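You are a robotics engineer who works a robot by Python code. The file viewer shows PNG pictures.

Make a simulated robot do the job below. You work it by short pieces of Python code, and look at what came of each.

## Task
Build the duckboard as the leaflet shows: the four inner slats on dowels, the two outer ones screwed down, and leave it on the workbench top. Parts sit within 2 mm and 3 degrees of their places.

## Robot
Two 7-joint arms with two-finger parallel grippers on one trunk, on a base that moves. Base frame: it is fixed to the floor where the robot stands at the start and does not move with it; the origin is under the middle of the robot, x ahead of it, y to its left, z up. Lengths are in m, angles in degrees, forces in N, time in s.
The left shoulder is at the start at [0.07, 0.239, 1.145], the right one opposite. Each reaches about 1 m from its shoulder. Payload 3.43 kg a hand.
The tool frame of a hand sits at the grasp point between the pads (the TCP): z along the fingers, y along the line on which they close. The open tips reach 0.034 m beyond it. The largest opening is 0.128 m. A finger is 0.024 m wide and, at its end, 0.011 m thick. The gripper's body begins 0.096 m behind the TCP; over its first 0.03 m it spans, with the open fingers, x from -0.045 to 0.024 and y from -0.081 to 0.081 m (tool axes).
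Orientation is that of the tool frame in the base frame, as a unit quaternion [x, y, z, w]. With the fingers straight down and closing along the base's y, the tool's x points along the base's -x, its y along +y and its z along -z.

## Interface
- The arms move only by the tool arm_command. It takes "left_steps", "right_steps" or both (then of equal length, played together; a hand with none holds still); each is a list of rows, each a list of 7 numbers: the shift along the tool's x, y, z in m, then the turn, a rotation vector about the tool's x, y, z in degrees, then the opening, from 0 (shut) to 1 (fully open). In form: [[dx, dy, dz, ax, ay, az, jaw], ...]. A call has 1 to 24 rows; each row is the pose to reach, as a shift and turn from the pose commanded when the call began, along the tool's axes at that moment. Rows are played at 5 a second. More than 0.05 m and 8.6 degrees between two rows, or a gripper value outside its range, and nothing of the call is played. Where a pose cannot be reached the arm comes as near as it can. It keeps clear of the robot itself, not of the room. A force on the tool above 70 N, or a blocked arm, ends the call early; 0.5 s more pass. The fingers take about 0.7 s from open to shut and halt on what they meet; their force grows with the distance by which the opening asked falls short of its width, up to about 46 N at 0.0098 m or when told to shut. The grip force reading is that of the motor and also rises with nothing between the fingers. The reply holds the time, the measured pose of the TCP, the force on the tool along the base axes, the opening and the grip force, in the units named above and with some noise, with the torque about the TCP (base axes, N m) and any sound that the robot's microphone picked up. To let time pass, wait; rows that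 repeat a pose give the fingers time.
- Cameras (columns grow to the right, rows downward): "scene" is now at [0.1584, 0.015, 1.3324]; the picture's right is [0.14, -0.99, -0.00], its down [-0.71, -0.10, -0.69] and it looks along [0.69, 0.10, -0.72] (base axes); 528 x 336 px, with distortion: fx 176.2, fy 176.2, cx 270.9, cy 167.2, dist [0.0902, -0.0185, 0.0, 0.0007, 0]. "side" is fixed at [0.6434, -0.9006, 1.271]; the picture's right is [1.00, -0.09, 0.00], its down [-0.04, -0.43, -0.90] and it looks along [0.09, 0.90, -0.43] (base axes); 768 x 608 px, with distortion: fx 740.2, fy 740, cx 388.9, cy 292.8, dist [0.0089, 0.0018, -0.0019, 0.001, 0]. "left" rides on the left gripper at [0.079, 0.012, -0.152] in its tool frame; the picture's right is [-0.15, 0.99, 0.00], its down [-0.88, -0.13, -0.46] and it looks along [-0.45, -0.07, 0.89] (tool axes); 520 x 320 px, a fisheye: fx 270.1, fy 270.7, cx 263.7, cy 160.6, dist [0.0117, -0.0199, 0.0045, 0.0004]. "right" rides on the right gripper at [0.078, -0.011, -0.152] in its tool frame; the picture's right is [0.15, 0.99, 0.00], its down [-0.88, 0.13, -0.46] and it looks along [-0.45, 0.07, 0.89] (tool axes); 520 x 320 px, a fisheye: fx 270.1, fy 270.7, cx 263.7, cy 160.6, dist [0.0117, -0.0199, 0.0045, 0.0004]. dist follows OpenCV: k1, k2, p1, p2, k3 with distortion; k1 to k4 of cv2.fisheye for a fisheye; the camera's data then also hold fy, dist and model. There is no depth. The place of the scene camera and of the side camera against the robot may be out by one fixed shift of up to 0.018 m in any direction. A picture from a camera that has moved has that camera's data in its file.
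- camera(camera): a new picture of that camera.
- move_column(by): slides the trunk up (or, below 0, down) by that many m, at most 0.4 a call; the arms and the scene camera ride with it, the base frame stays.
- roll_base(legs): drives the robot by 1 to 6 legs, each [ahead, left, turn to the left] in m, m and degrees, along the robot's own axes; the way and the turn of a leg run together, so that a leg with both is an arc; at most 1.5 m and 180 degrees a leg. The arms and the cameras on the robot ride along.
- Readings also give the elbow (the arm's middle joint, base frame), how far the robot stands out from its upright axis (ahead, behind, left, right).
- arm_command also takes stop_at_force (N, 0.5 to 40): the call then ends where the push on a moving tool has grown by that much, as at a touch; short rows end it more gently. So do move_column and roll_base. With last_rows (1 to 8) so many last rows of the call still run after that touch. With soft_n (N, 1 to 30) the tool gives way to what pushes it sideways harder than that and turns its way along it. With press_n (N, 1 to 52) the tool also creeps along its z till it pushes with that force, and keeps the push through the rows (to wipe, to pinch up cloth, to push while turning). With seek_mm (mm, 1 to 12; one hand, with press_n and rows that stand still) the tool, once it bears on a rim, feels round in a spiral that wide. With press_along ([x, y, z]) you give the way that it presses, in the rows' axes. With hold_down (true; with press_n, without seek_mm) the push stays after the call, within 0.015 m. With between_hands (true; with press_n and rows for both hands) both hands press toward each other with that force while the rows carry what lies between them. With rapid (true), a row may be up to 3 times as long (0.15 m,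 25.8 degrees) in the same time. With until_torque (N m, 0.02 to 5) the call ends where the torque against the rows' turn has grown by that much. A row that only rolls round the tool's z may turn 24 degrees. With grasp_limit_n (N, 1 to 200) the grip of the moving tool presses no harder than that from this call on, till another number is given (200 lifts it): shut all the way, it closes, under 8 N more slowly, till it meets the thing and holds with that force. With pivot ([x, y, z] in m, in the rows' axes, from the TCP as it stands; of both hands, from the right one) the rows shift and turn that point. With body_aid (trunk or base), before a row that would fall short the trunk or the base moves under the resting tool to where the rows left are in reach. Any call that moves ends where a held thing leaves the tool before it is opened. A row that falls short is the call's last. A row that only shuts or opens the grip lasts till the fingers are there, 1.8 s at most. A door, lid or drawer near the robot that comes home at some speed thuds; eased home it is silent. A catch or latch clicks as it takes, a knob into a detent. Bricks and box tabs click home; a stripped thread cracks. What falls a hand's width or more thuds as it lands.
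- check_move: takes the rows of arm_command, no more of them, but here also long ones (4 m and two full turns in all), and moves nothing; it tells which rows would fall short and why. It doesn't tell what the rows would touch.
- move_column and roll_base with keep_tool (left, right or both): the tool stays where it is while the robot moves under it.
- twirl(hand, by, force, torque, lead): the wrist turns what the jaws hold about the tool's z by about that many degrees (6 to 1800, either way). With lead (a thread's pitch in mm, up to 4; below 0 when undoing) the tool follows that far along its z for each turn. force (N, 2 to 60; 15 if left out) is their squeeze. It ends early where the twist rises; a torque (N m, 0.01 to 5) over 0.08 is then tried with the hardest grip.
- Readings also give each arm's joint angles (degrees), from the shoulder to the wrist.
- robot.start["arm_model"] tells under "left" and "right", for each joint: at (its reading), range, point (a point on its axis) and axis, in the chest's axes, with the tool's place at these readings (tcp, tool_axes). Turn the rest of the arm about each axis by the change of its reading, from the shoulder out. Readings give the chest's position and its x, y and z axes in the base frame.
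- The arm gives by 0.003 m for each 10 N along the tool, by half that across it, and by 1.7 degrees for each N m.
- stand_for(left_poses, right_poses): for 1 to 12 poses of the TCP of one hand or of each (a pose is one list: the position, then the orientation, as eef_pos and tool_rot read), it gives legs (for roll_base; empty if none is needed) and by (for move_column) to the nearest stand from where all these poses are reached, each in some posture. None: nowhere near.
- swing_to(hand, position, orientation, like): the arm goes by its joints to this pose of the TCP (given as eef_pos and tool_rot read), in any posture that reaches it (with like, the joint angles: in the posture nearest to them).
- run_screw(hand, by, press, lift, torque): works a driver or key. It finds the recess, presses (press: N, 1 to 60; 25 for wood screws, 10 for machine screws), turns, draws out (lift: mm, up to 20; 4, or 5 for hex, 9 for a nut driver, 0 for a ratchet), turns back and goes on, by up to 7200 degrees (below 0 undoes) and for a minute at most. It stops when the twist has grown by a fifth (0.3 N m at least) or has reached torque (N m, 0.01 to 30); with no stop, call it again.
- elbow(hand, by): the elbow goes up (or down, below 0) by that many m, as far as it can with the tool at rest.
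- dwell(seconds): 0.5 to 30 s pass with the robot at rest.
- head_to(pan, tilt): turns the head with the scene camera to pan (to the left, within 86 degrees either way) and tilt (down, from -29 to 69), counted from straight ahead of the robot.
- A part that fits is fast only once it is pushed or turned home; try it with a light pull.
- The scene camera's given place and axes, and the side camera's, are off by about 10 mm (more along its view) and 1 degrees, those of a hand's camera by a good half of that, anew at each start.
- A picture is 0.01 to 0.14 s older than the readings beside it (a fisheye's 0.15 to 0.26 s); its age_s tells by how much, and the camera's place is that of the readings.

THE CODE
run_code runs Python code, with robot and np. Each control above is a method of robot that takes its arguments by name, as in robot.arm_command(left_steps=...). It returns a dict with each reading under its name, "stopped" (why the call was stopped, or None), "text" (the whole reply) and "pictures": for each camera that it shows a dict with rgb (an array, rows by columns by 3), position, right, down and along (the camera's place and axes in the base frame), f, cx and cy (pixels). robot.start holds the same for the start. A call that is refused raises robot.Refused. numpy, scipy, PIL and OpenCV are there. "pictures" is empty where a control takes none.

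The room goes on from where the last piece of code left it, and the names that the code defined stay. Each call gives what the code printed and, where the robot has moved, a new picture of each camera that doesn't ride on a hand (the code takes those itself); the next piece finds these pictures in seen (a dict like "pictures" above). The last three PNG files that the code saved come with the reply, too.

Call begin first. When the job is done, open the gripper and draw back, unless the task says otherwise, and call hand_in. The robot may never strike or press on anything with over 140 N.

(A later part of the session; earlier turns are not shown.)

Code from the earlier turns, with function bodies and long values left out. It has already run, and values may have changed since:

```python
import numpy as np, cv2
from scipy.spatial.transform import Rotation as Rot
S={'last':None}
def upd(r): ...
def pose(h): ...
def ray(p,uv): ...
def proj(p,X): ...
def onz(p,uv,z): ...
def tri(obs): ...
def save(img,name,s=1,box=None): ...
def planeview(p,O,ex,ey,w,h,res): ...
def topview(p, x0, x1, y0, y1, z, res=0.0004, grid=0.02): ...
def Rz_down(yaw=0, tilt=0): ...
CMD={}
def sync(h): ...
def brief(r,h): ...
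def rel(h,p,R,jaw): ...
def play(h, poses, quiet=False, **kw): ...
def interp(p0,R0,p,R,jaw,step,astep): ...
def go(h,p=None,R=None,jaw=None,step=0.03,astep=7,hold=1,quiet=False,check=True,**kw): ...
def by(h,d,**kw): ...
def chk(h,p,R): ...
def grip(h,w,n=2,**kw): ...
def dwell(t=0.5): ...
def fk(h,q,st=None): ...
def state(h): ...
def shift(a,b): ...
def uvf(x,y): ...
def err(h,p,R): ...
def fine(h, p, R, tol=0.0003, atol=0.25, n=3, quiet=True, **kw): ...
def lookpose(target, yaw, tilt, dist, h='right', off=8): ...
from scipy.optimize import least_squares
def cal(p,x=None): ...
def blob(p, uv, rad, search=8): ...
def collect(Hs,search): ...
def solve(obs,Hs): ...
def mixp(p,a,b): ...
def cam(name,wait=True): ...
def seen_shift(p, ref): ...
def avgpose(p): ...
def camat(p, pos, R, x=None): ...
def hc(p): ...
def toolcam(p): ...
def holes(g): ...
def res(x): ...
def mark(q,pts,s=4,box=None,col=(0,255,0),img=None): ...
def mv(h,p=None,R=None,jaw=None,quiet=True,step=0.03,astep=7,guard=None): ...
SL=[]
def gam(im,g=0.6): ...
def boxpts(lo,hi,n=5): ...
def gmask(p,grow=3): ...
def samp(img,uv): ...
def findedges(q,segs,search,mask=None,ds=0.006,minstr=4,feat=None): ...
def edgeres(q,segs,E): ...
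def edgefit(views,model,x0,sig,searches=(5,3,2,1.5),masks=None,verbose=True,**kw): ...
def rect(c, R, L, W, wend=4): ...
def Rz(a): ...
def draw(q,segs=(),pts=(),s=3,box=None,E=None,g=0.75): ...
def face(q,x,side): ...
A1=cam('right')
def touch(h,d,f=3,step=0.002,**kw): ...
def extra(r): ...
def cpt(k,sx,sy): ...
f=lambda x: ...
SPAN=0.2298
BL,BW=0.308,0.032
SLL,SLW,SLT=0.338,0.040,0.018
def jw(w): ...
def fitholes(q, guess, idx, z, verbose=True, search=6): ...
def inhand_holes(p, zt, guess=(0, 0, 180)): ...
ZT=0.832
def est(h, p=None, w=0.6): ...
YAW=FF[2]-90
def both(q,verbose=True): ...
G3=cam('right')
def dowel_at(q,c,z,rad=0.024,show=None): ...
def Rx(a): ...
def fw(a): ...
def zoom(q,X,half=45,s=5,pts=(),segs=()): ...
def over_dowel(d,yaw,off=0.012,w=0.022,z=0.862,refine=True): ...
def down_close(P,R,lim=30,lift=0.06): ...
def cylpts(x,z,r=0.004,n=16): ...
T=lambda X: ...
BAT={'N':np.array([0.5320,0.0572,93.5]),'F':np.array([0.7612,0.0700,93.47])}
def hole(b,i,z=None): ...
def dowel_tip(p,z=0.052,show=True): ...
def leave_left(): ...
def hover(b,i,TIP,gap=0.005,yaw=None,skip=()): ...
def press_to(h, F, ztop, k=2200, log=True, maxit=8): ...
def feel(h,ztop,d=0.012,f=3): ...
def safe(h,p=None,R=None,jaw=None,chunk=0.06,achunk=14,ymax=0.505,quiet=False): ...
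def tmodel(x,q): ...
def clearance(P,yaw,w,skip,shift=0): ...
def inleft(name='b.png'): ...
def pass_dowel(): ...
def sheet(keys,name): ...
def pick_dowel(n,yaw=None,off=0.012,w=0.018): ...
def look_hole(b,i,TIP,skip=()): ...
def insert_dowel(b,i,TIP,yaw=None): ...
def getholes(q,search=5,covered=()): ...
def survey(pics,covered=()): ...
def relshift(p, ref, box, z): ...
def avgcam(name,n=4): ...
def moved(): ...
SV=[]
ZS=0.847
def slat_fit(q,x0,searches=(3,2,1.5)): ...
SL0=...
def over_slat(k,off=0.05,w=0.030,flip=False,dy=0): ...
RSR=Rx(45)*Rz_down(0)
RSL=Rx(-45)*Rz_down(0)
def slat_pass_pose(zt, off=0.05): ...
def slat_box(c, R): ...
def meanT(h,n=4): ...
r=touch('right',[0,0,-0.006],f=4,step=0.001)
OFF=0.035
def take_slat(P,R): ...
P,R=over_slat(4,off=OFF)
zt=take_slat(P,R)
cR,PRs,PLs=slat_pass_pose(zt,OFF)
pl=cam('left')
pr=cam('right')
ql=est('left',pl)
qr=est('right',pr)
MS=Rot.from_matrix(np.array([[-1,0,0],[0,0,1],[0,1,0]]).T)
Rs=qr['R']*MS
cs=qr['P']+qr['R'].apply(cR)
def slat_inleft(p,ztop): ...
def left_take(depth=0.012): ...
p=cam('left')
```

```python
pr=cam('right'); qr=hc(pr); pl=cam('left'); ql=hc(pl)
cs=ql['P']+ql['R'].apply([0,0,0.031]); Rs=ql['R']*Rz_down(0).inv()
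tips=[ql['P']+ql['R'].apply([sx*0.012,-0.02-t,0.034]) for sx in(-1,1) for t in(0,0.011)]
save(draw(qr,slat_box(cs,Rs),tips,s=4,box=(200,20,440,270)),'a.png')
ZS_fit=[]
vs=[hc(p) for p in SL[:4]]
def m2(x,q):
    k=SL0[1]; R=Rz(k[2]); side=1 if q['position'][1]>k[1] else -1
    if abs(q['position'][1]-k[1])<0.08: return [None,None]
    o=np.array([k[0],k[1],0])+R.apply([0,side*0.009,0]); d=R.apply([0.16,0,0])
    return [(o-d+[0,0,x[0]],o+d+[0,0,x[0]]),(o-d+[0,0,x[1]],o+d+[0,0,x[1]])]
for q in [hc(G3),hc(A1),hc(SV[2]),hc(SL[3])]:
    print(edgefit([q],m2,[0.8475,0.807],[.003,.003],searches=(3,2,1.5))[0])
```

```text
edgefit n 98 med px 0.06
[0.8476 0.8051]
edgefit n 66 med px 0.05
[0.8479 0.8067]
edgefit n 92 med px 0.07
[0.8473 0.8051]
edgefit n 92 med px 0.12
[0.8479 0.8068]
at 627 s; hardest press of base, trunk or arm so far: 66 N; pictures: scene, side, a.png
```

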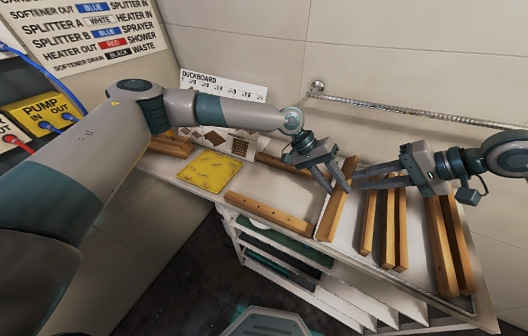

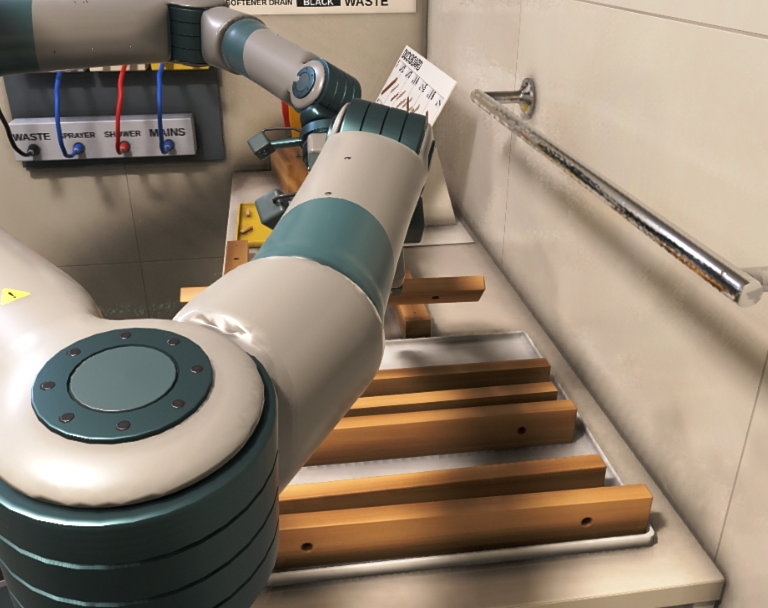

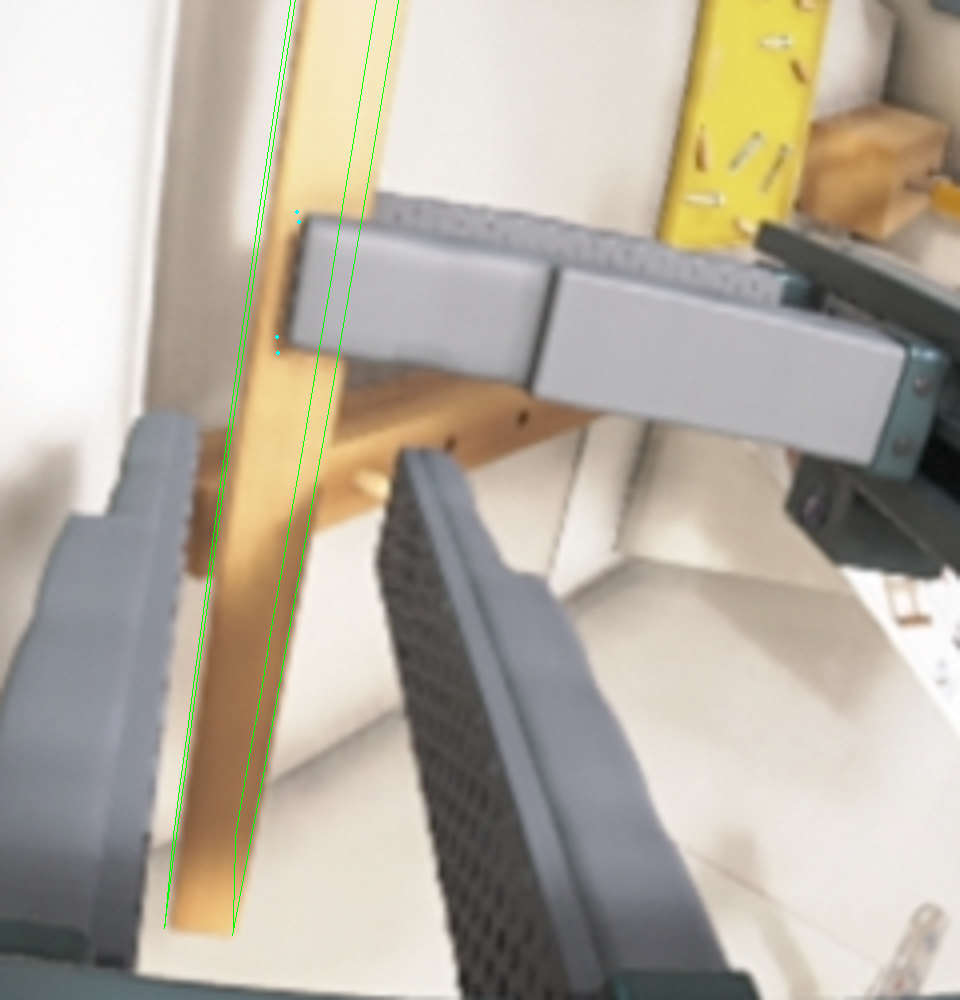

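```python
SLW=0.0416; SLL=0.3382
def slat_target(i):
    a,b=hole('N',i),hole('F',i); return (a+b)/2,np.degrees(np.arctan2(b[1]-a[1],b[0]-a[0]))
def left_over(i,cL,gap):
    # gap: slat underside above the batten top
    c,yaw=slat_target(i); R=Rz_down(yaw); return c+[0,0,gap+SLT/2]-R.apply(cL),R
mv('right',[0.68,-0.27,1.0],Rz_down(0),jaw=0)
cL=np.array([0,0,0.031])
P,R=left_over(1,cL,0.014)
mv('left',[0.655,-0.05,0.925],R,step=0.012,astep=4,guard=False)
mv('left',P,R,step=0.008,guard=False)
ROBS=Rz_down(-86.5,-45)
def observe_at(i):
    c,yaw=slat_target(i); return c+[0,0,0.14]+fw(yaw+90)*-0.18
mv('right',[0.66,-0.26,1.0],Rz_down(-86.5,0)); mv('right',observe_at(1)+[0,-0.03,0],ROBS); mv('right',observe_at(1),ROBS,quiet=False)
pr=cam('right'); qr=hc(pr); pl=cam('left'); ql=hc(pl)
cs=ql['P']+ql['R'].apply(cL); Rs=ql['R']*Rz_down(0).inv()
hp=[hole(b,i) for b in 'NF' for i in range(6)]
save(draw(qr,slat_box(cs,Rs)[:4],hp,s=3,box=(20,0,500,220)),'a.png'); save(draw(ql,slat_box(cs,Rs)[:4],hp,s=2),'b.png')
```

```text
right [ 0.6625 -0.1959  0.9738] err [-0.0007 -0.0001 -0.0018] [0.1706 0.2414 0.1772]
right elbow [0.5633, -0.6791, 1.1118] q [67.2, 75.1, -65.7, 132.3, -78.9, 52.6, -20.3] chest [0.1406, -0.1573, 1.1541] base [0.1345, -0.1576, 21.4]
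at 641 s; hardest press of base, trunk or arm so far: 66 N; pictures: scene, side, a.png, b.png
```

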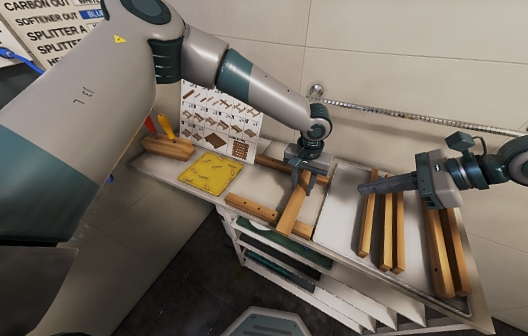

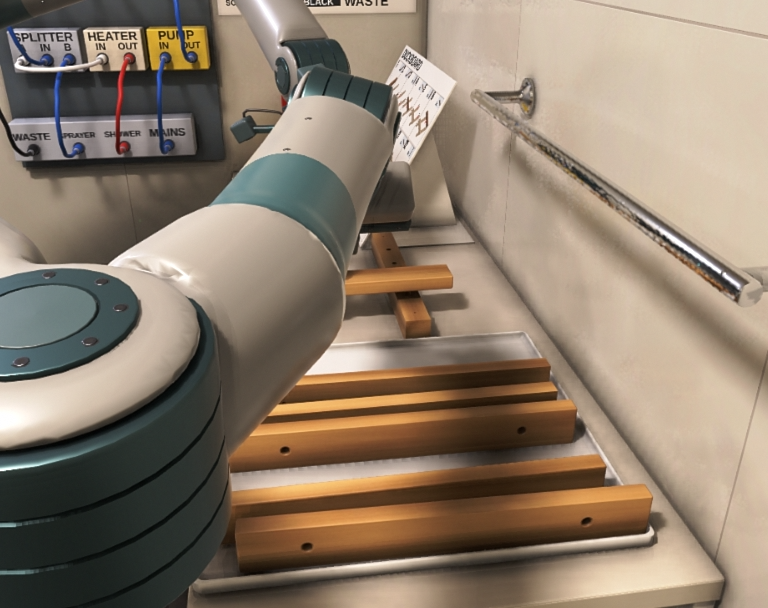

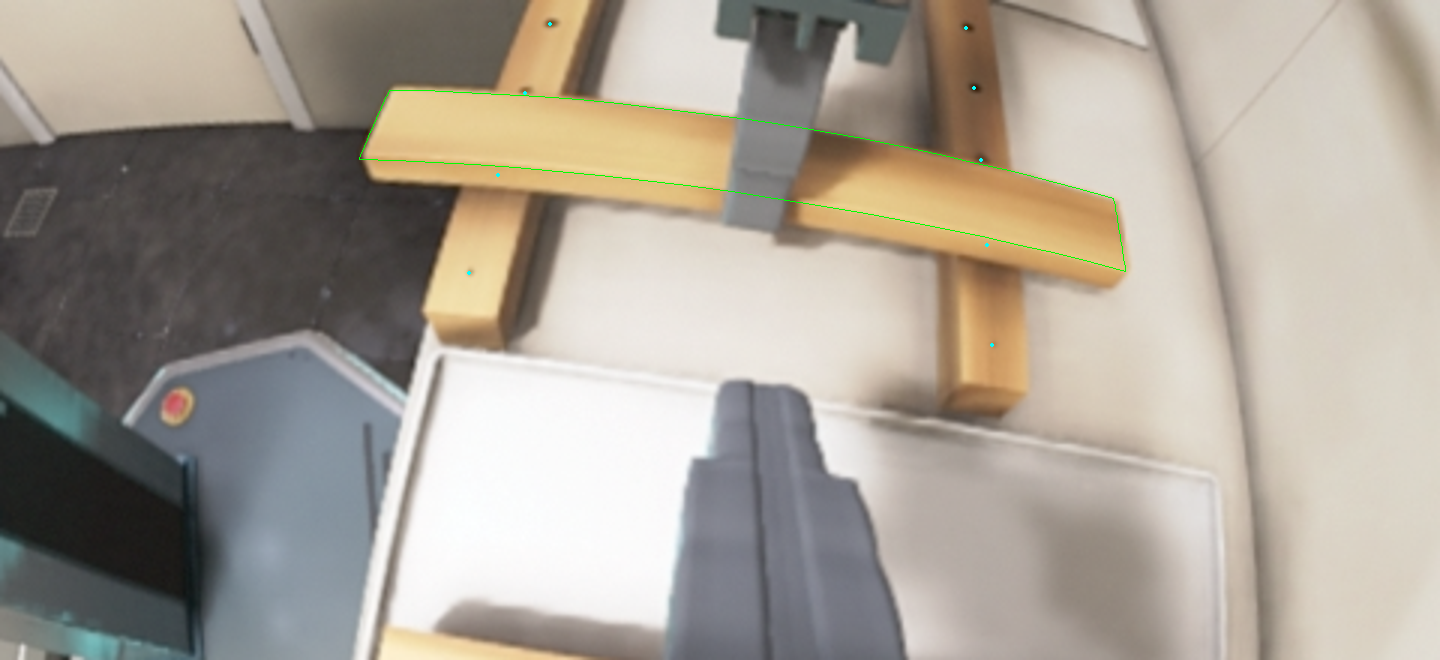

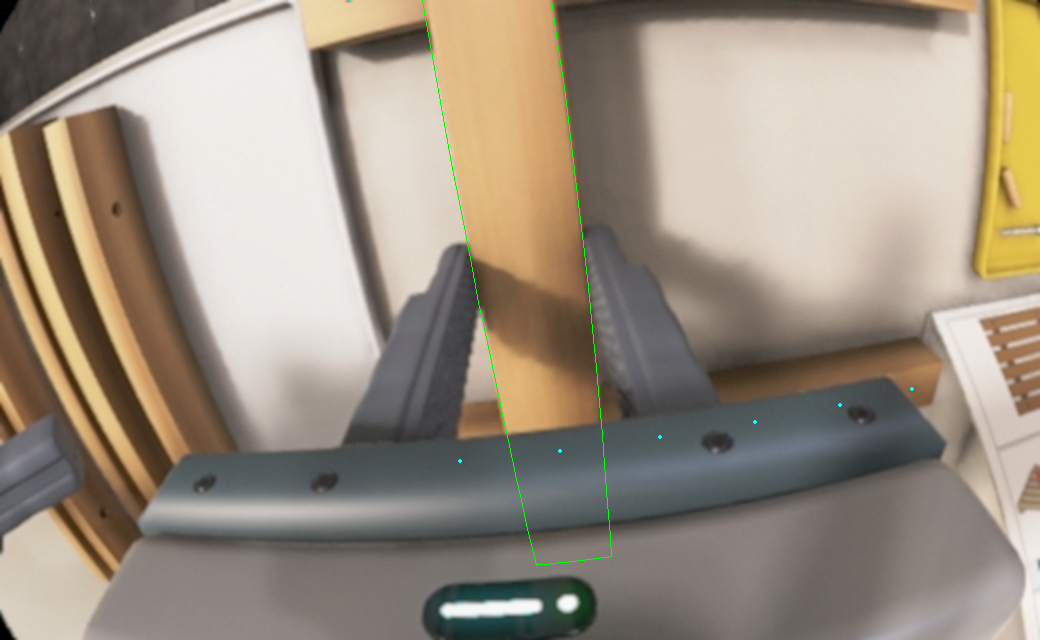

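```python
BL=0.3094
PLACED={}   # index -> (x,y,yaw) of slats lying on the battens
def hullmask(q,m,P):
    uv=proj(q,P); ok=np.isfinite(uv).all(1)&(np.abs(uv)<3000).all(1)
    if ok.sum()>2: cv2.fillConvexPoly(m,cv2.convexHull(uv[ok].round().astype(np.int32)),1)
def boxmask(q,m,c,R,size,n=8):
    for k in range(n):
        lo=np.array([-size[0]/2+size[0]*k/n,-size[1]/2,-size[2]/2]); hi=np.array([-size[0]/2+size[0]*(k+1)/n,size[1]/2,size[2]/2])
        hullmask(q,m,c+R.apply(boxpts(lo,hi,3)))
def handmask(q,h,m=None):
    m=np.zeros(q['rgb'].shape[:2],np.uint8) if m is None else m
    P,R=pose(h); w=S['last'][h+'_width']/2
    for s in(-1,1):
        for z0,z1,t in((0,0.035,0.012),(-0.096,0.003,0.02)): hullmask(q,m,P+R.apply(boxpts([-0.014,w,z0],[0.014,w+t,z1],3)*[1,s,1]))
    hullmask(q,m,P+R.apply(boxpts([-0.05,-0.105,-0.18],[0.03,0.105,-0.094],4)))
    hullmask(q,m,P+R.apply(boxpts([0.03,-0.04,-0.2],[0.11,0.04,-0.14],3)))
    return m
def dil(m,g=4): return cv2.dilate(m,np.ones((2*g+1,2*g+1),np.uint8))
def bat_segs(g,q): 
    return rect(np.array([g[0],g[1],ZT]),Rz(g[2]),BL,BW)
def slat_segs(c,R,q,bottom=True):
    top=rect(c+R.apply([0,0,SLT/2]),R,SLL,SLW); bot=rect(c-R.apply([0,0,SLT/2]),R,SLL,SLW)
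    l=R.inv().apply(q['position']-c); out=list(top)
    for k,vis in enumerate([l[1]<-SLW/2-0.05,l[0]>SLL/2+0.05,l[1]>SLW/2+0.05,l[0]<-SLL/2-0.05]):
        out.append(bot[k] if vis and bottom else None)
    return out
def scenefit(pics,c0,R0,sig_s,sig_b=0.0004,names=None,covered=(),other=True,show='a.png',boxes=None):
    qs=[hc(p) for p in pics]; n=len(qs); names=[q['name'] for q in qs]
    sig=np.r_[sig_s,[sig_b,sig_b,sig_b/0.1*57.3]*2,np.tile([.0007]*3+[.002]*3,n)]
    def un(x):
        c=c0+x[:3]; R=R0*Rot.from_rotvec(x[3:6]); a=BAT['N']+x[6:9]; b=BAT['F']+x[9:12]
        cs=[camat(q,q['P']+x[12+6*k:15+6*k],Rot.from_rotvec(x[15+6*k:18+6*k])*q['R']) for k,q in enumerate(qs)]
        return c,R,a,b,cs
    x=np.zeros(len(sig)); M1=[];M2=[];HO_=[]
    for q in qs:
        m=np.zeros(q['rgb'].shape[:2],np.uint8)
        if other: handmask(q,'left' if q['name']=='right' else 'right',m)
        m1=dil(m,3)|gmask(q); m2=m.copy(); boxmask(q,m2,c0,R0,(SLL,SLW,SLT))
        for i,g in PLACED.items(): boxmask(q,m2,np.array([g[0],g[1],ZT+SLT/2]),Rz(g[2]),(SLL,SLW,SLT))
        m2=dil(m2,4)|gmask(q); M1.append(m1); M2.append(m2)
        HO_.append([o for o in getholes(q,covered=covered) if not m2[int(round(o[2][1])),int(round(o[2][0]))]])
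    for s in (3,2,1.5):
        c,R,a,b,cs=un(x)
        E1=[findedges(q,slat_segs(c,R,q),s,m) for q,m in zip(cs,M1)]
        E2=[findedges(q,bat_segs(a,q)+bat_segs(b,q),s,m) for q,m in zip(cs,M2)]
        def f(x):
            c,R,a,b,cs=un(x); out=[]
            for k,q in enumerate(cs):
                out+=[edgeres(q,slat_segs(c,R,q),E1[k])/0.6,edgeres(q,bat_segs(a,q)+bat_segs(b,q),E2[k])/0.6]
                if HO_[k]: out.append(((proj(q,[hole(a if o[0]=='N' else b,o[1]) for o in HO_[k]])-[o[2] for o in HO_[k]])/0.2).ravel())
            return np.concatenate(out)
        def rho(x):
            r=f(x); return np.r_[np.sign(r)*1.5*np.sqrt(np.log1p((r/1.5)**2)),x/sig]
        sol=least_squares(rho,x,x_scale=sig); x=sol.x
    c,R,a,b,cs=un(x); sd=np.sqrt(np.diag(np.linalg.inv(sol.jac.T@sol.jac)))
    print('fit: pts',[(len(e1),len(e2),len(h)) for e1,e2,h in zip(E1,E2,HO_)],'med',np.median(np.abs(f(x))).round(2),'sd',(sd[:3]*1000).round(2))
    if show:
        ims=[draw(q,slat_segs(c,R,q)+bat_segs(a,q)+bat_segs(b,q),[hole(a if o[0]=='N' else b,o[1]) for o in HO_[k]],s=2.5,box=(20,0,500,200),E=np.vstack([E1[k],E2[k]])) for k,q in enumerate(cs)]
        save(np.vstack(ims),show)
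    return c,R,a,b,cs
def offsets(c,R,a,b,i):
    out=[]
    for g,s in((a,-1),(b,1)):
        h=c+R.apply([s*SPAN/2,0,-SLT/2]); out.append(hole(g,i)-h)
    out=np.array(out); print('batten hole minus slat hole, mm: near',(out[0]*1000).round(2),'far',(out[1]*1000).round(2),'roll %.2f'%R.as_euler('xyz',degrees=True)[0]); return out
def observe(i,cL,**kw):
    pr=avgcam('right',3); pl=avgcam('left',3); ql=hc(pl)
    c0=ql['P']+ql['R'].apply(cL); R0=ql['R']*Rz_down(0).inv()
    c,R,a,b,cs=scenefit([pr,pl],c0,R0,[.002,.001,.001,.005,.01,.006],**kw)
    print('centre in left',cs[1]['R'].inv().apply(c-cs[1]['P']))
    return offsets(c,R,a,b,i),c,R,a,b
o,c,Rs,a,b=observe(1,cL)
```

```text
fit: pts [(134, 64, 3), (37, 14, 0)] med 0.49 sd [0.41 0.29 0.31]
centre in left [-0.0001 -0.0002  0.0322]
batten hole minus slat hole, mm: near [ -0.07  -3.17 -12.79] far [ -1.91  -0.49 -13.21] roll 0.39
at 642 s; hardest press of base, trunk or arm so far: 66 N; pictures: scene, side, a.png
```

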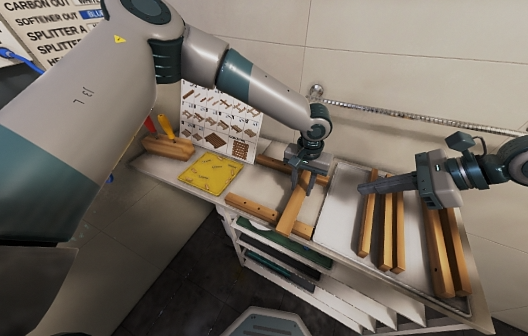

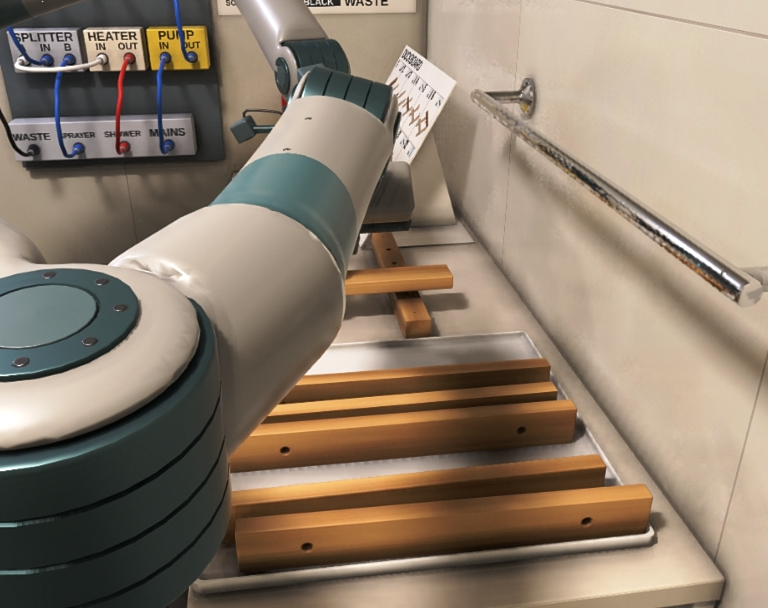

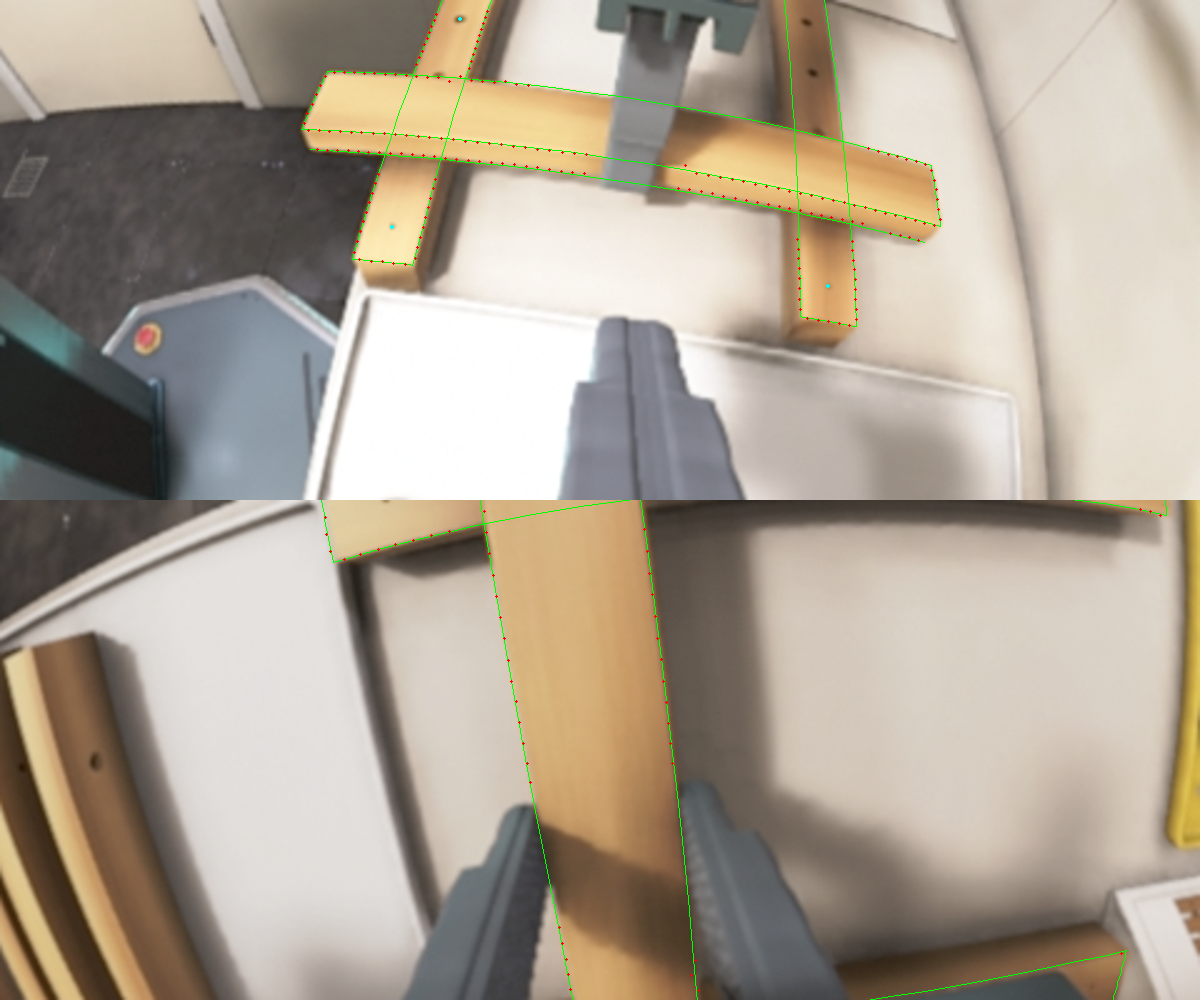

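```python
def handmask(q,h,m=None):
    m=np.zeros(q['rgb'].shape[:2],np.uint8) if m is None else m
    P,R=pose(h); w=S['last'][h+'_width']/2
    for s in(-1,1):
        for z0,z1,t in((0,0.035,0.012),(-0.096,0.003,0.02)): hullmask(q,m,P+R.apply(boxpts([-0.014,w,z0],[0.014,w+t,z1],3)*[1,s,1]))
    hullmask(q,m,P+R.apply(boxpts([-0.045,-0.081,-0.13],[0.024,0.081,-0.096],4)))
    hullmask(q,m,P+R.apply(boxpts([-0.05,-0.1,-0.18],[0.03,0.1,-0.125],4)))
    return m
def correct(o,gap,gain=1.0):
    m=o.mean(0); dyaw=np.degrees((o[1]-o[0])@fw(YAW+90)/SPAN); dp=np.degrees((o[1,2]-o[0,2])/SPAN)
    P,R=CMD['left']; dR=Rz(dyaw*gain)*Rot.from_rotvec(fw(YAW+90)*-dp*gain*0.7,degrees=True)
    print('correct',(m*1000).round(2),'yaw %.2f pitch %.2f'%(dyaw,dp))
    return go('left',P+[m[0]*gain,m[1]*gain,m[2]+gap],dR*R,check=False,quiet=True,step=0.004,stop_at_force=4)
cL=np.array([0,0,0.0318])
correct(o,0.012)
o,c,Rs,a,b=observe(1,cL)
```

```text
correct [ -0.99  -1.83 -13.  ] yaw 0.69 pitch -0.11
fit: pts [(153, 66, 3), (37, 20, 0)] med 0.44 sd [0.41 0.29 0.3 ]
centre in left [-0.0002 -0.0002  0.0324]
batten hole minus slat hole, mm: near [  0.76   1.08 -11.85] far [ -1.01   0.05 -11.94] roll 0.34
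at 644 s; hardest press of base, trunk or arm so far: 66 N; pictures: scene, side, a.png
```

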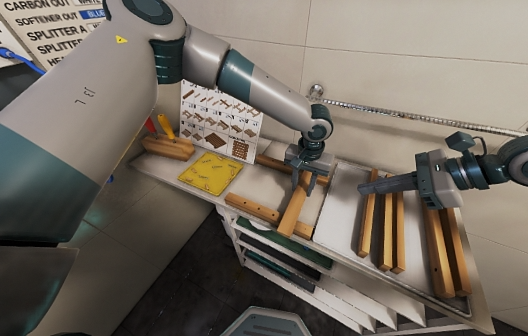

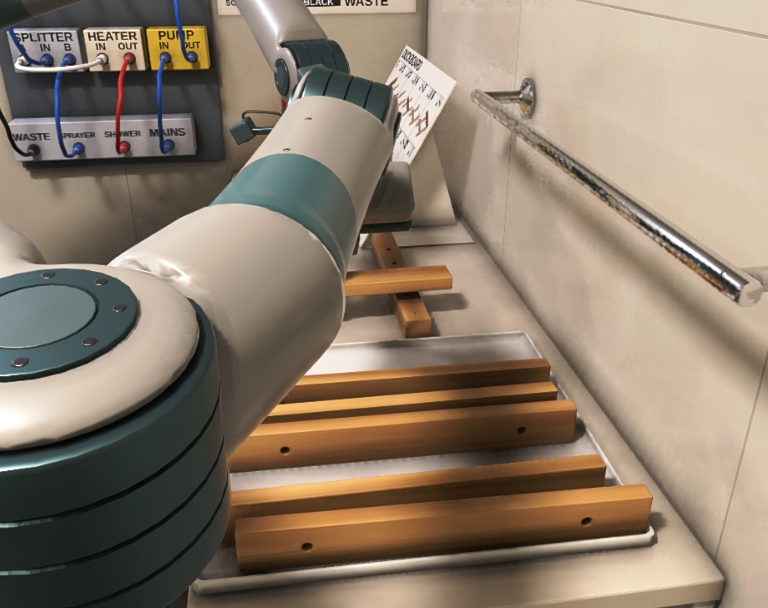

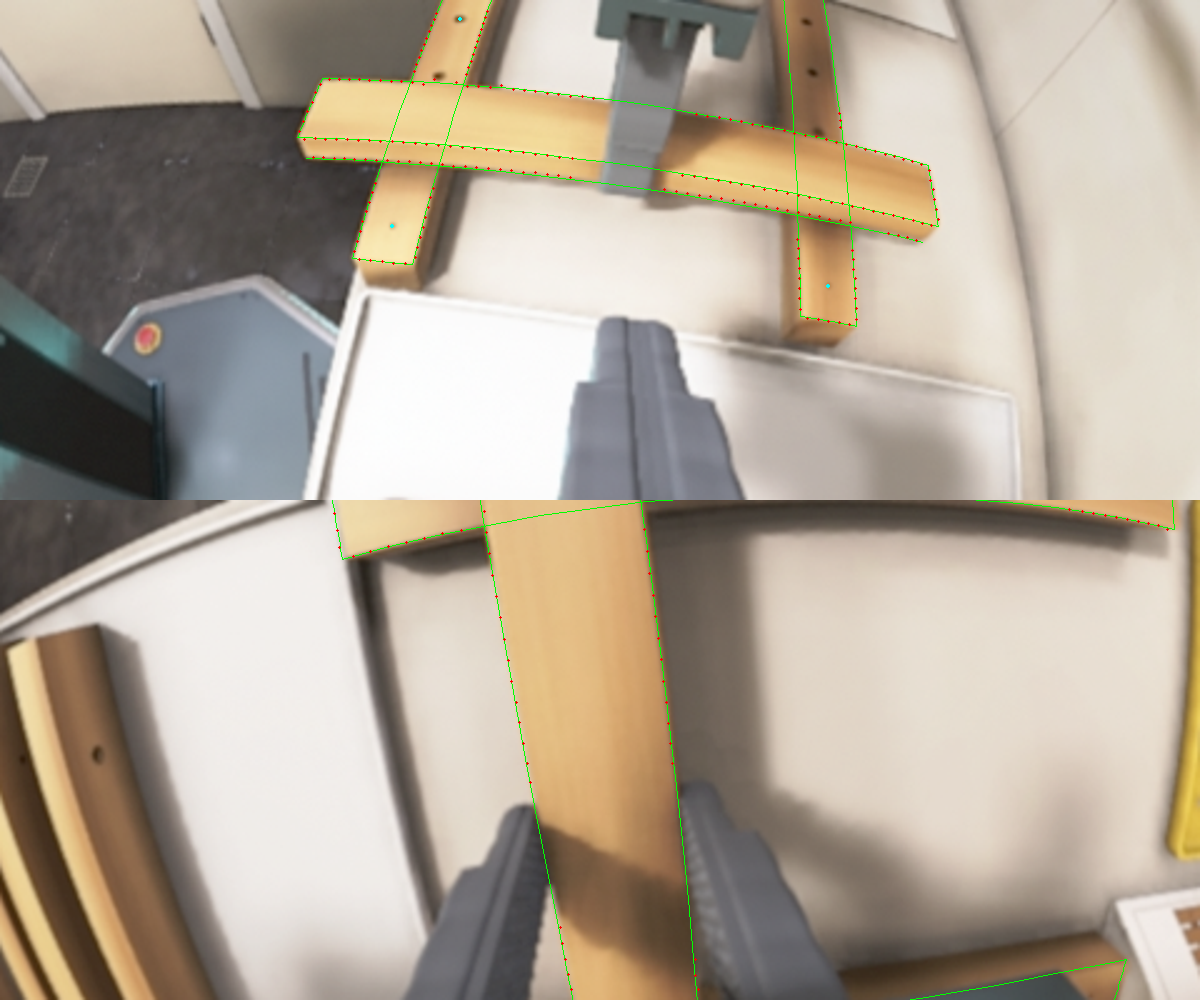

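```python
correct(o,0.0115,gain=0.6)
r=touch('left',[0,0,-0.009],f=5,step=0.001); brief(r,'left')
o,c,Rs,a,b=observe(1,cL); print(meanT('left',2))
```

```text
correct [ -0.12   0.56 -11.89] yaw -0.23 pitch -0.02
  >> stopped in row 8 (left hand): force
left t=646.8 pos [ 0.6495 -0.0178  0.8797] F [0.5, 0.2, -1.7] T [0.02, 0.27, 0.01] w 0.0413 g 45.8 stopped: stopped in row 8 (left hand): the force on the tool changed by as much as was asked; the commanded pose now lies on the row's line, as far along as the tool got
fit: pts [(154, 66, 4), (37, 21, 0)] med 0.4 sd [0.4  0.29 0.3 ]
centre in left [-0.0004 -0.0002  0.0325]
batten hole minus slat hole, mm: near [ 1.26  1.35 -8.49] far [-0.19 -0.07 -6.28] roll 0.31
(array([-0.6 , -0.81, -0.72]), array([-0.045,  0.49 ,  0.025]))
at 649 s; hardest press of base, trunk or arm so far: 66 N; pictures: scene, side, a.png
```

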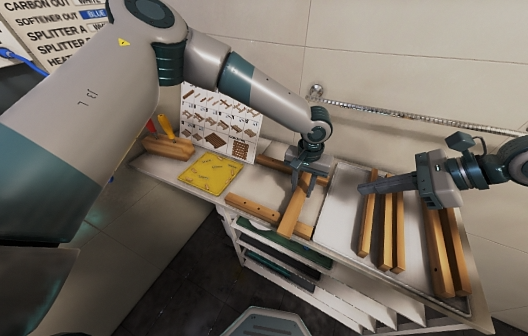

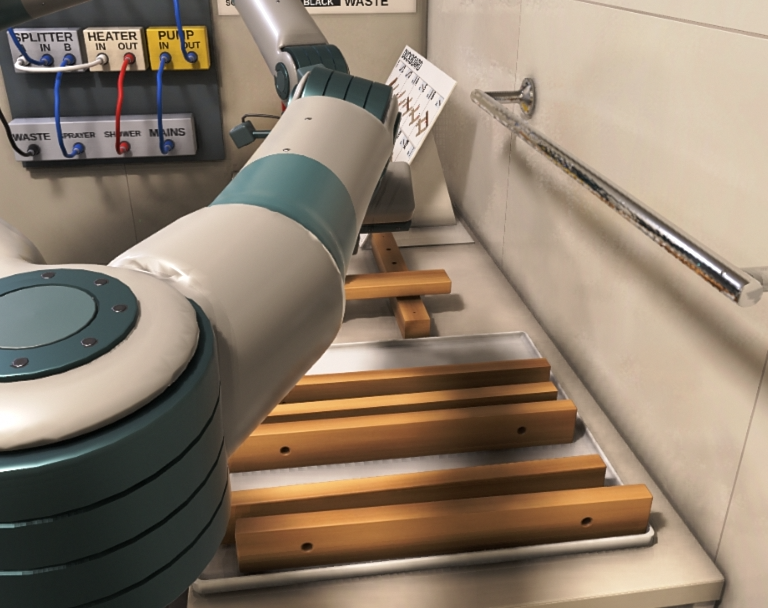

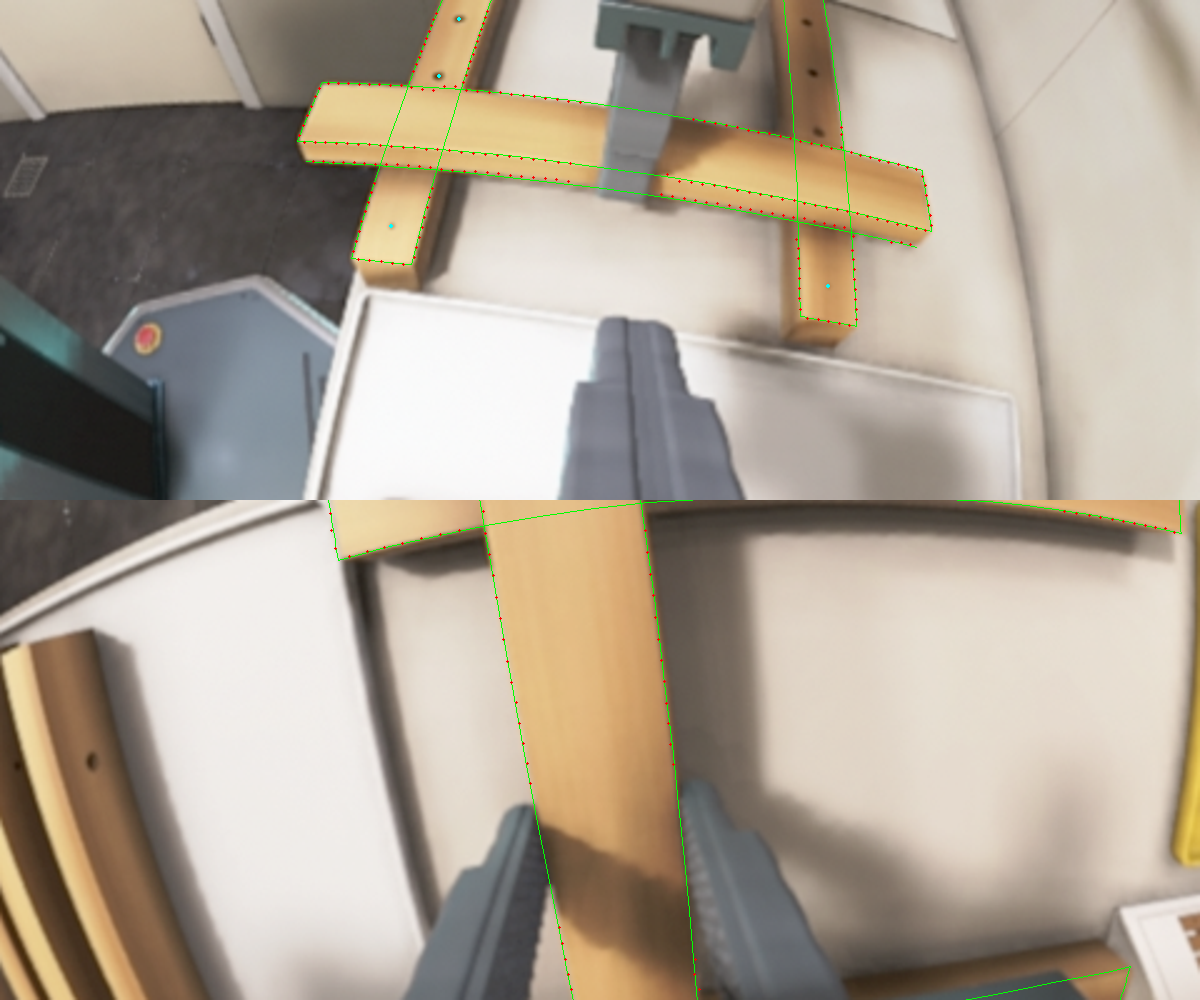

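```python
P,R=CMD['left']
r=go('left',P+[0.0008,0.0007,0],Rz(-0.33)*R,check=False,quiet=True,hold=2)
o,c,Rs,a,b=observe(1,cL); print(meanT('left',2))
r=touch('left',[0,0,-0.005],f=6,step=0.001); brief(r,'left')
o,c,Rs,a,b=observe(1,cL); print(meanT('left',2))
```

```text
fit: pts [(153, 67, 5), (37, 16, 0)] med 0.38 sd [0.39 0.29 0.29]
centre in left [-0.0003 -0.0002  0.0325]
batten hole minus slat hole, mm: near [-0.62 -0.6  -7.66] far [-0.55 -0.08 -6.15] roll 0.14
(array([ 0.12,  0.01, -3.22]), array([-0.005,  0.155,  0.005]))
  >> stopped in row 5 (left hand): force
left t=653.5 pos [ 0.6501 -0.0171  0.8777] F [0.0, 0.4, -3.5] T [0.08, -0.21, 0.12] w 0.0413 g 45.7 stopped: stopped in row 5 (left hand): the force on the tool changed by as much as was asked; the commanded pose now lies on the row's line, as far along as the tool got
fit: pts [(156, 66, 5), (37, 17, 0)] med 0.39 sd [0.38 0.29 0.28]
centre in left [-0.0004 -0.0001  0.032 ]
batten hole minus slat hole, mm: near [ 0.22 -0.23 -5.99] far [-0.73 -0.14 -5.25] roll 0.21
(array([ 0.26,  0.23, -3.34]), array([ 0.075, -0.1  , -0.005]))
at 656 s; hardest press of base, trunk or arm so far: 66 N; pictures: scene, side, a.png
```

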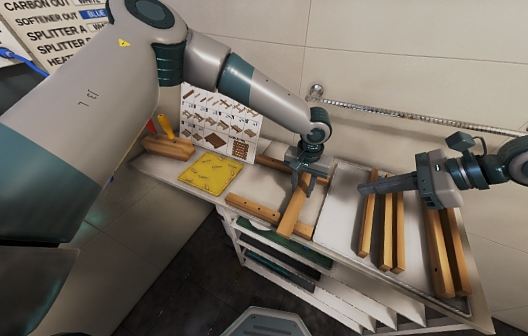

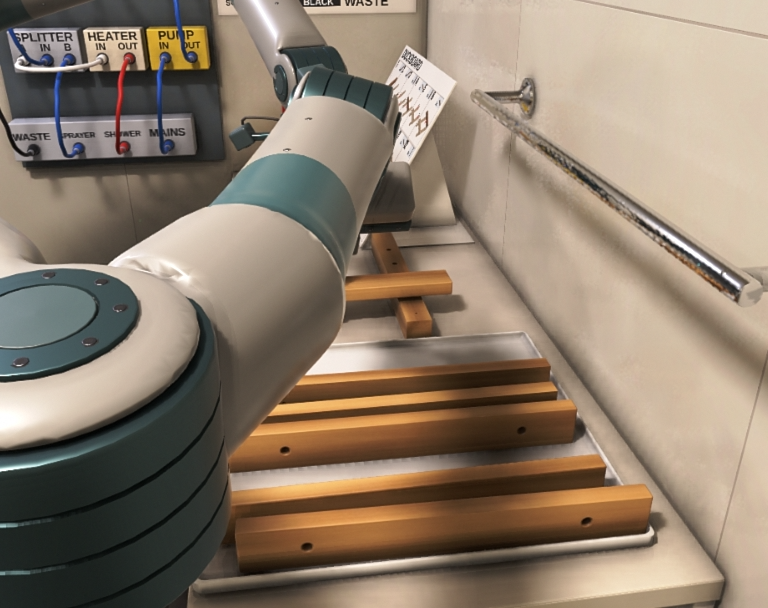

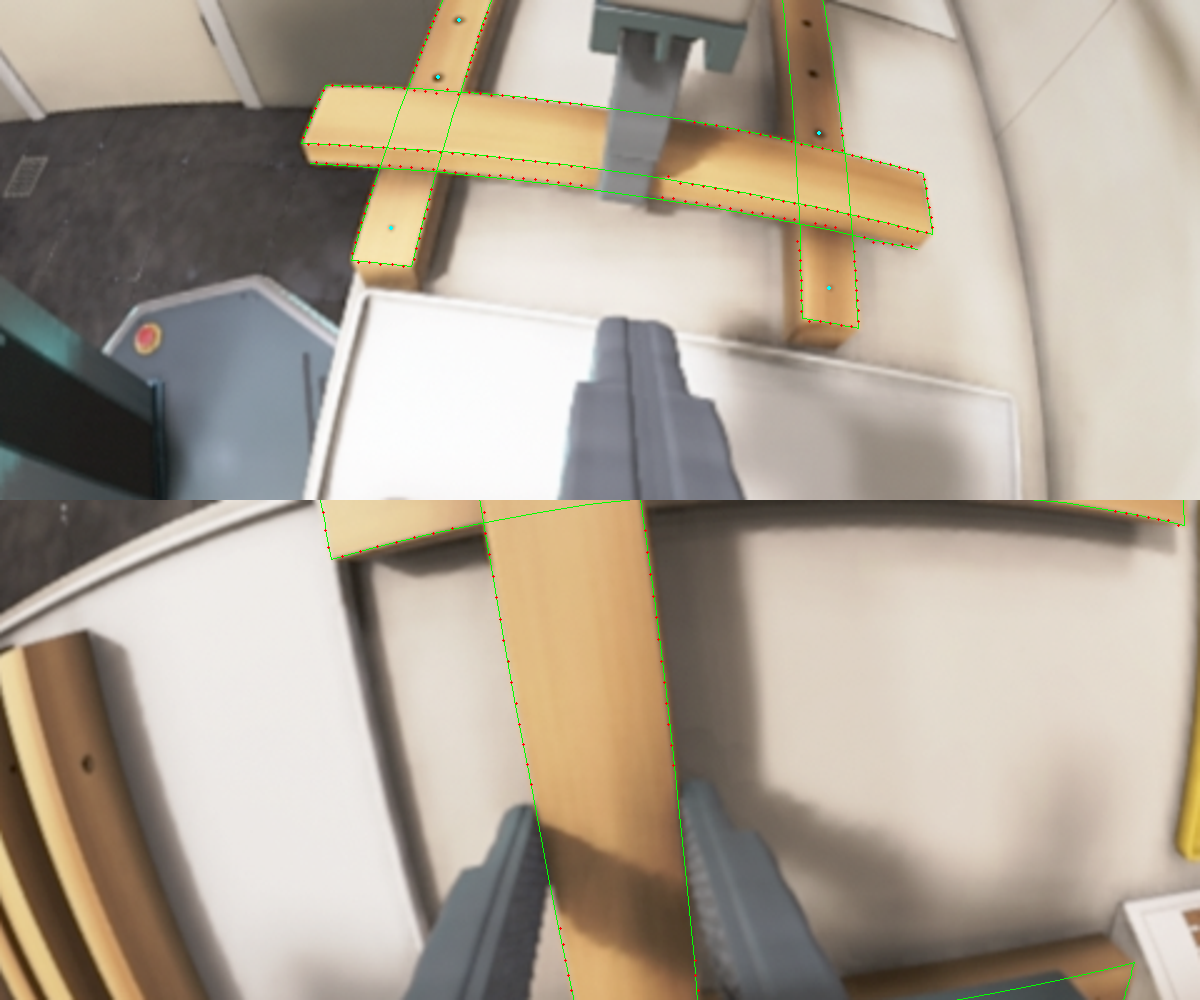

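```python
def press_to(h,F,ztop,k=2200,log=True,maxit=9,first=None):
    f=np.zeros(3)
    for it in range(maxit):
        dz=min(0.010,max(0.001,(F-f[2])/k*0.85))
        lat=np.clip(f[:2]/4500,-0.0015,0.0015) if np.hypot(*f[:2])>2.5 else np.zeros(2)
        r=by(h,[lat[0],lat[1],-dz],check=False,quiet=True,hold=2,step=0.002)
        f=np.array(r[h+'_mean force'] if h+'_mean force' in r else r[h+'_wrist_force'])
        if log: print('   stands %.1f'%((pose(h)[0][2]-0.034-ztop)*1000),f)
        if r['stopped'] or f[2]>F-2: break
    return r
def press_at(h,xy,R,ztop,F,start=0.010):
    go(h,[xy[0],xy[1],ztop+0.034+start],R,jaw=0,check=False,quiet=True,hold=1,step=0.02)
    feel(h,ztop,d=start+0.004); press_to(h,F,ztop)
    P=pose(h)[0]
    go(h,[CMD[h][0][0],CMD[h][0][1],P[2]-0.002],check=False,quiet=True,step=0.005,hold=0)
    go(h,[xy[0],xy[1],ztop+0.034+start],check=False,quiet=True,step=0.005)
def release_and_press(i,Fc=48,Fe=45):
    grip('left',0.047,n=2,quiet=True)
    by('left',[0,0,0.022],check=False,quiet=True,step=0.006)
    c,yaw=slat_target(i); R=Rz_down(yaw); ztop=ZT+SLT
    grip('left',0,n=2,quiet=True)
    press_at('left',c,R,ztop,Fc)
    mv('right',observe_at(i)+[0,-0.06,0.01])
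    for b in 'NF': print(b); press_at('left',hole(b,i),R,ztop,Fe,start=0.007)
    for b in 'NF':
        go('left',[*hole(b,i)[:2],ztop+0.034+0.005],check=False,quiet=True,step=0.02); feel('left',ztop); by('left',[0,0,0.005],check=False,quiet=True)
    by('left',[0,0,0.04],check=False,quiet=True)
release_and_press(1)
```

```text
>> stopped in row 4 (left hand): force
felt 6.5 mm True
   stands 2.8 [-4.08  0.56 16.19]
   stands 1.3 [-4.04  2.87 32.58]
   stands -0.9 [-1.95  3.23 43.13]
   stands -0.9 [-0.63  1.92 46.63]
N
  >> stopped in row 6 (left hand): force
felt 0.7 mm True
   stands 0.5 [-0.43  0.75 25.74]
   stands 0.4 [ 0.91  3.69 46.09]
F
  >> stopped in row 6 (left hand): force
felt -1.3 mm True
   stands -1.7 [-5.03  0.27 20.61]
   stands -1.7 [-4.24  2.65 39.75]
   stands -1.7 [-1.8   2.09 43.19]
  >> stopped in row 6 (left hand): force
felt 0.3 mm True
  >> stopped in row 4 (left hand): force
felt -0.2 mm True
at 701 s; hardest press of base, trunk or arm so far: 66 N; pictures: scene, side
```

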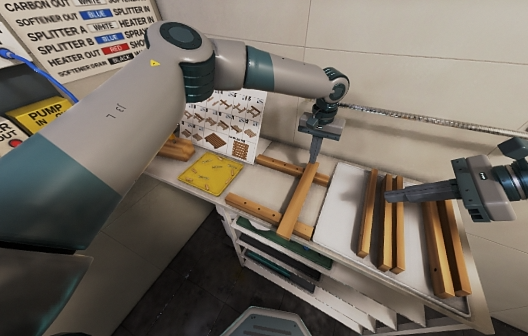

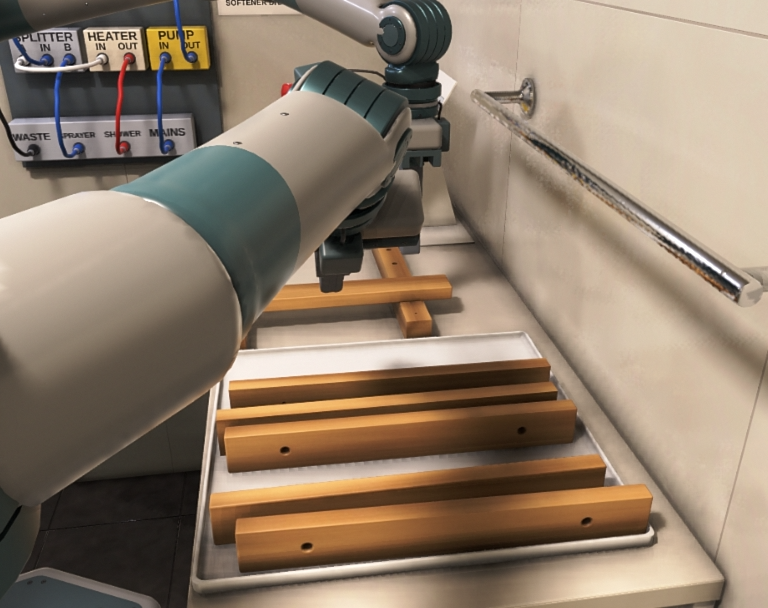

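```python
mv('left',[0.66,0.10,0.97],Rz_down(3)); mv('left',[0.60,0.33,0.97],Rz_down(30,0))
def allfit(pics,new=(),covered=(),show='a.png',zfree=False):
    # battens and all slats lying on them, with free camera poses
    qs=[hc(p) for p in pics]; n=len(qs); ids=sorted(PLACED); ns=len(ids)
    sig=np.r_[[.002,.002,1]*2,[.002,.002,1,.002 if zfree else 1e-5]*ns,np.tile([.0007]*3+[.002]*3,n)]; o=6+4*ns
    def un(x):
        a=BAT['N']+x[:3]; b=BAT['F']+x[3:6]
        sl=[(np.array([*(PLACED[i][:2]+x[6+4*k:8+4*k]),ZT+SLT/2+x[9+4*k]]),Rz(PLACED[i][2]+x[8+4*k])) for k,i in enumerate(ids)]
        cs=[camat(q,q['P']+x[o+6*k:o+3+6*k],Rot.from_rotvec(x[o+3+6*k:o+6+6*k])*q['R']) for k,q in enumerate(qs)]
        return a,b,sl,cs
    ss=lambda sl,q: sum([slat_segs(c,R,q,bottom=False)[:4] for c,R in sl],[])
    x=np.zeros(len(sig)); M1=[];M2=[];HO_=[]
    for q in qs:
        m2=np.zeros(q['rgb'].shape[:2],np.uint8)
        for i,g in PLACED.items(): boxmask(q,m2,np.array([g[0],g[1],ZT+SLT/2]),Rz(g[2]),(SLL,SLW,SLT))
        m2=dil(m2,4)|gmask(q); M1.append(gmask(q)); M2.append(m2)
        HO_.append([h for h in getholes(q,covered=covered) if not m2[int(round(h[2][1])),int(round(h[2][0]))]])
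    for s in (3,2,1.5):
        a,b,sl,cs=un(x)
        E1=[findedges(q,ss(sl,q),s,m,ds=0.008) for q,m in zip(cs,M1)]
        E2=[findedges(q,bat_segs(a,q)+bat_segs(b,q),s,m,ds=0.004) for q,m in zip(cs,M2)]
        def f(x):
            a,b,sl,cs=un(x); out=[]; sg=ss(sl,cs[0]); bs=bat_segs(a,0)+bat_segs(b,0)
            for k,q in enumerate(cs):
                out+=[edgeres(q,sg,E1[k])/0.6,edgeres(q,bs,E2[k])/0.9]
                if HO_[k]: out.append(((proj(q,[hole(a if h[0]=='N' else b,h[1]) for h in HO_[k]])-[h[2] for h in HO_[k]])/0.15).ravel())
            return np.concatenate(out)
        def rho(x):
            r=f(x); return np.r_[np.sign(r)*1.5*np.sqrt(np.log1p((r/1.5)**2)),x/sig]
        sol=least_squares(rho,x,x_scale=sig,max_nfev=15); x=sol.x
    a,b,sl,cs=un(x)
    d=Rz(-(a[2]+b[2])/2+90).apply([*(b[:2]-a[:2]),0])
    print('holes',[len(h) for h in HO_],'N',a,'F',b,'span %.2f shear %.2f dyaw %.2f'%(d[0]*1000,d[1]*1000,b[2]-a[2]),'med',np.median(np.abs(f(x))).round(2))
    BAT['N'],BAT['F']=a,b
    for i,(c,R) in zip(ids,sl):
        print(' slat',i,end=' '); offsets(c,R,a,b,i); PLACED[i]=np.array([c[0],c[1],R.as_euler('xyz',degrees=True)[2]])
    if show:
        k=len(cs)-1; q=cs[k]; save(draw(q,ss(sl,q)+bat_segs(a,q)+bat_segs(b,q),[hole(a if h[0]=='N' else b,h[1]) for h in HO_[k]],s=2.5,box=(20,0,500,270)),show)
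    return cs
def do_survey(**kw):
    SV=[]
    for P,yaw,t in [([0.645,0.05,0.97],-86.5,0),([0.645,0.11,0.96],-86.5,0),([0.60,0.06,1.0],3.5,0)]:
        mv('right',P,Rz_down(yaw,t),jaw=0.1); SV.append(avgcam('right',2))
    return allfit(SV,**kw)
PLACED[1]=np.r_[c[:2],Rs.as_euler('xyz',degrees=True)[2]]
mv('right',[0.65,-0.15,1.0],Rz_down(-86.5,0))
cs=do_survey()
```

```text
holes [6, 9, 6] N [ 0.5311  0.0558 93.3065] F [ 0.76    0.0701 93.5831] span 229.34 shear 0.48 dyaw 0.28 med 0.19
 slat 1 batten hole minus slat hole, mm: near [ 0.12 -0.15  0.  ] far [0.02 0.2  0.  ] roll 0.00
at 721 s; hardest press of base, trunk or arm so far: 66 N; pictures: scene, side, a.png
```

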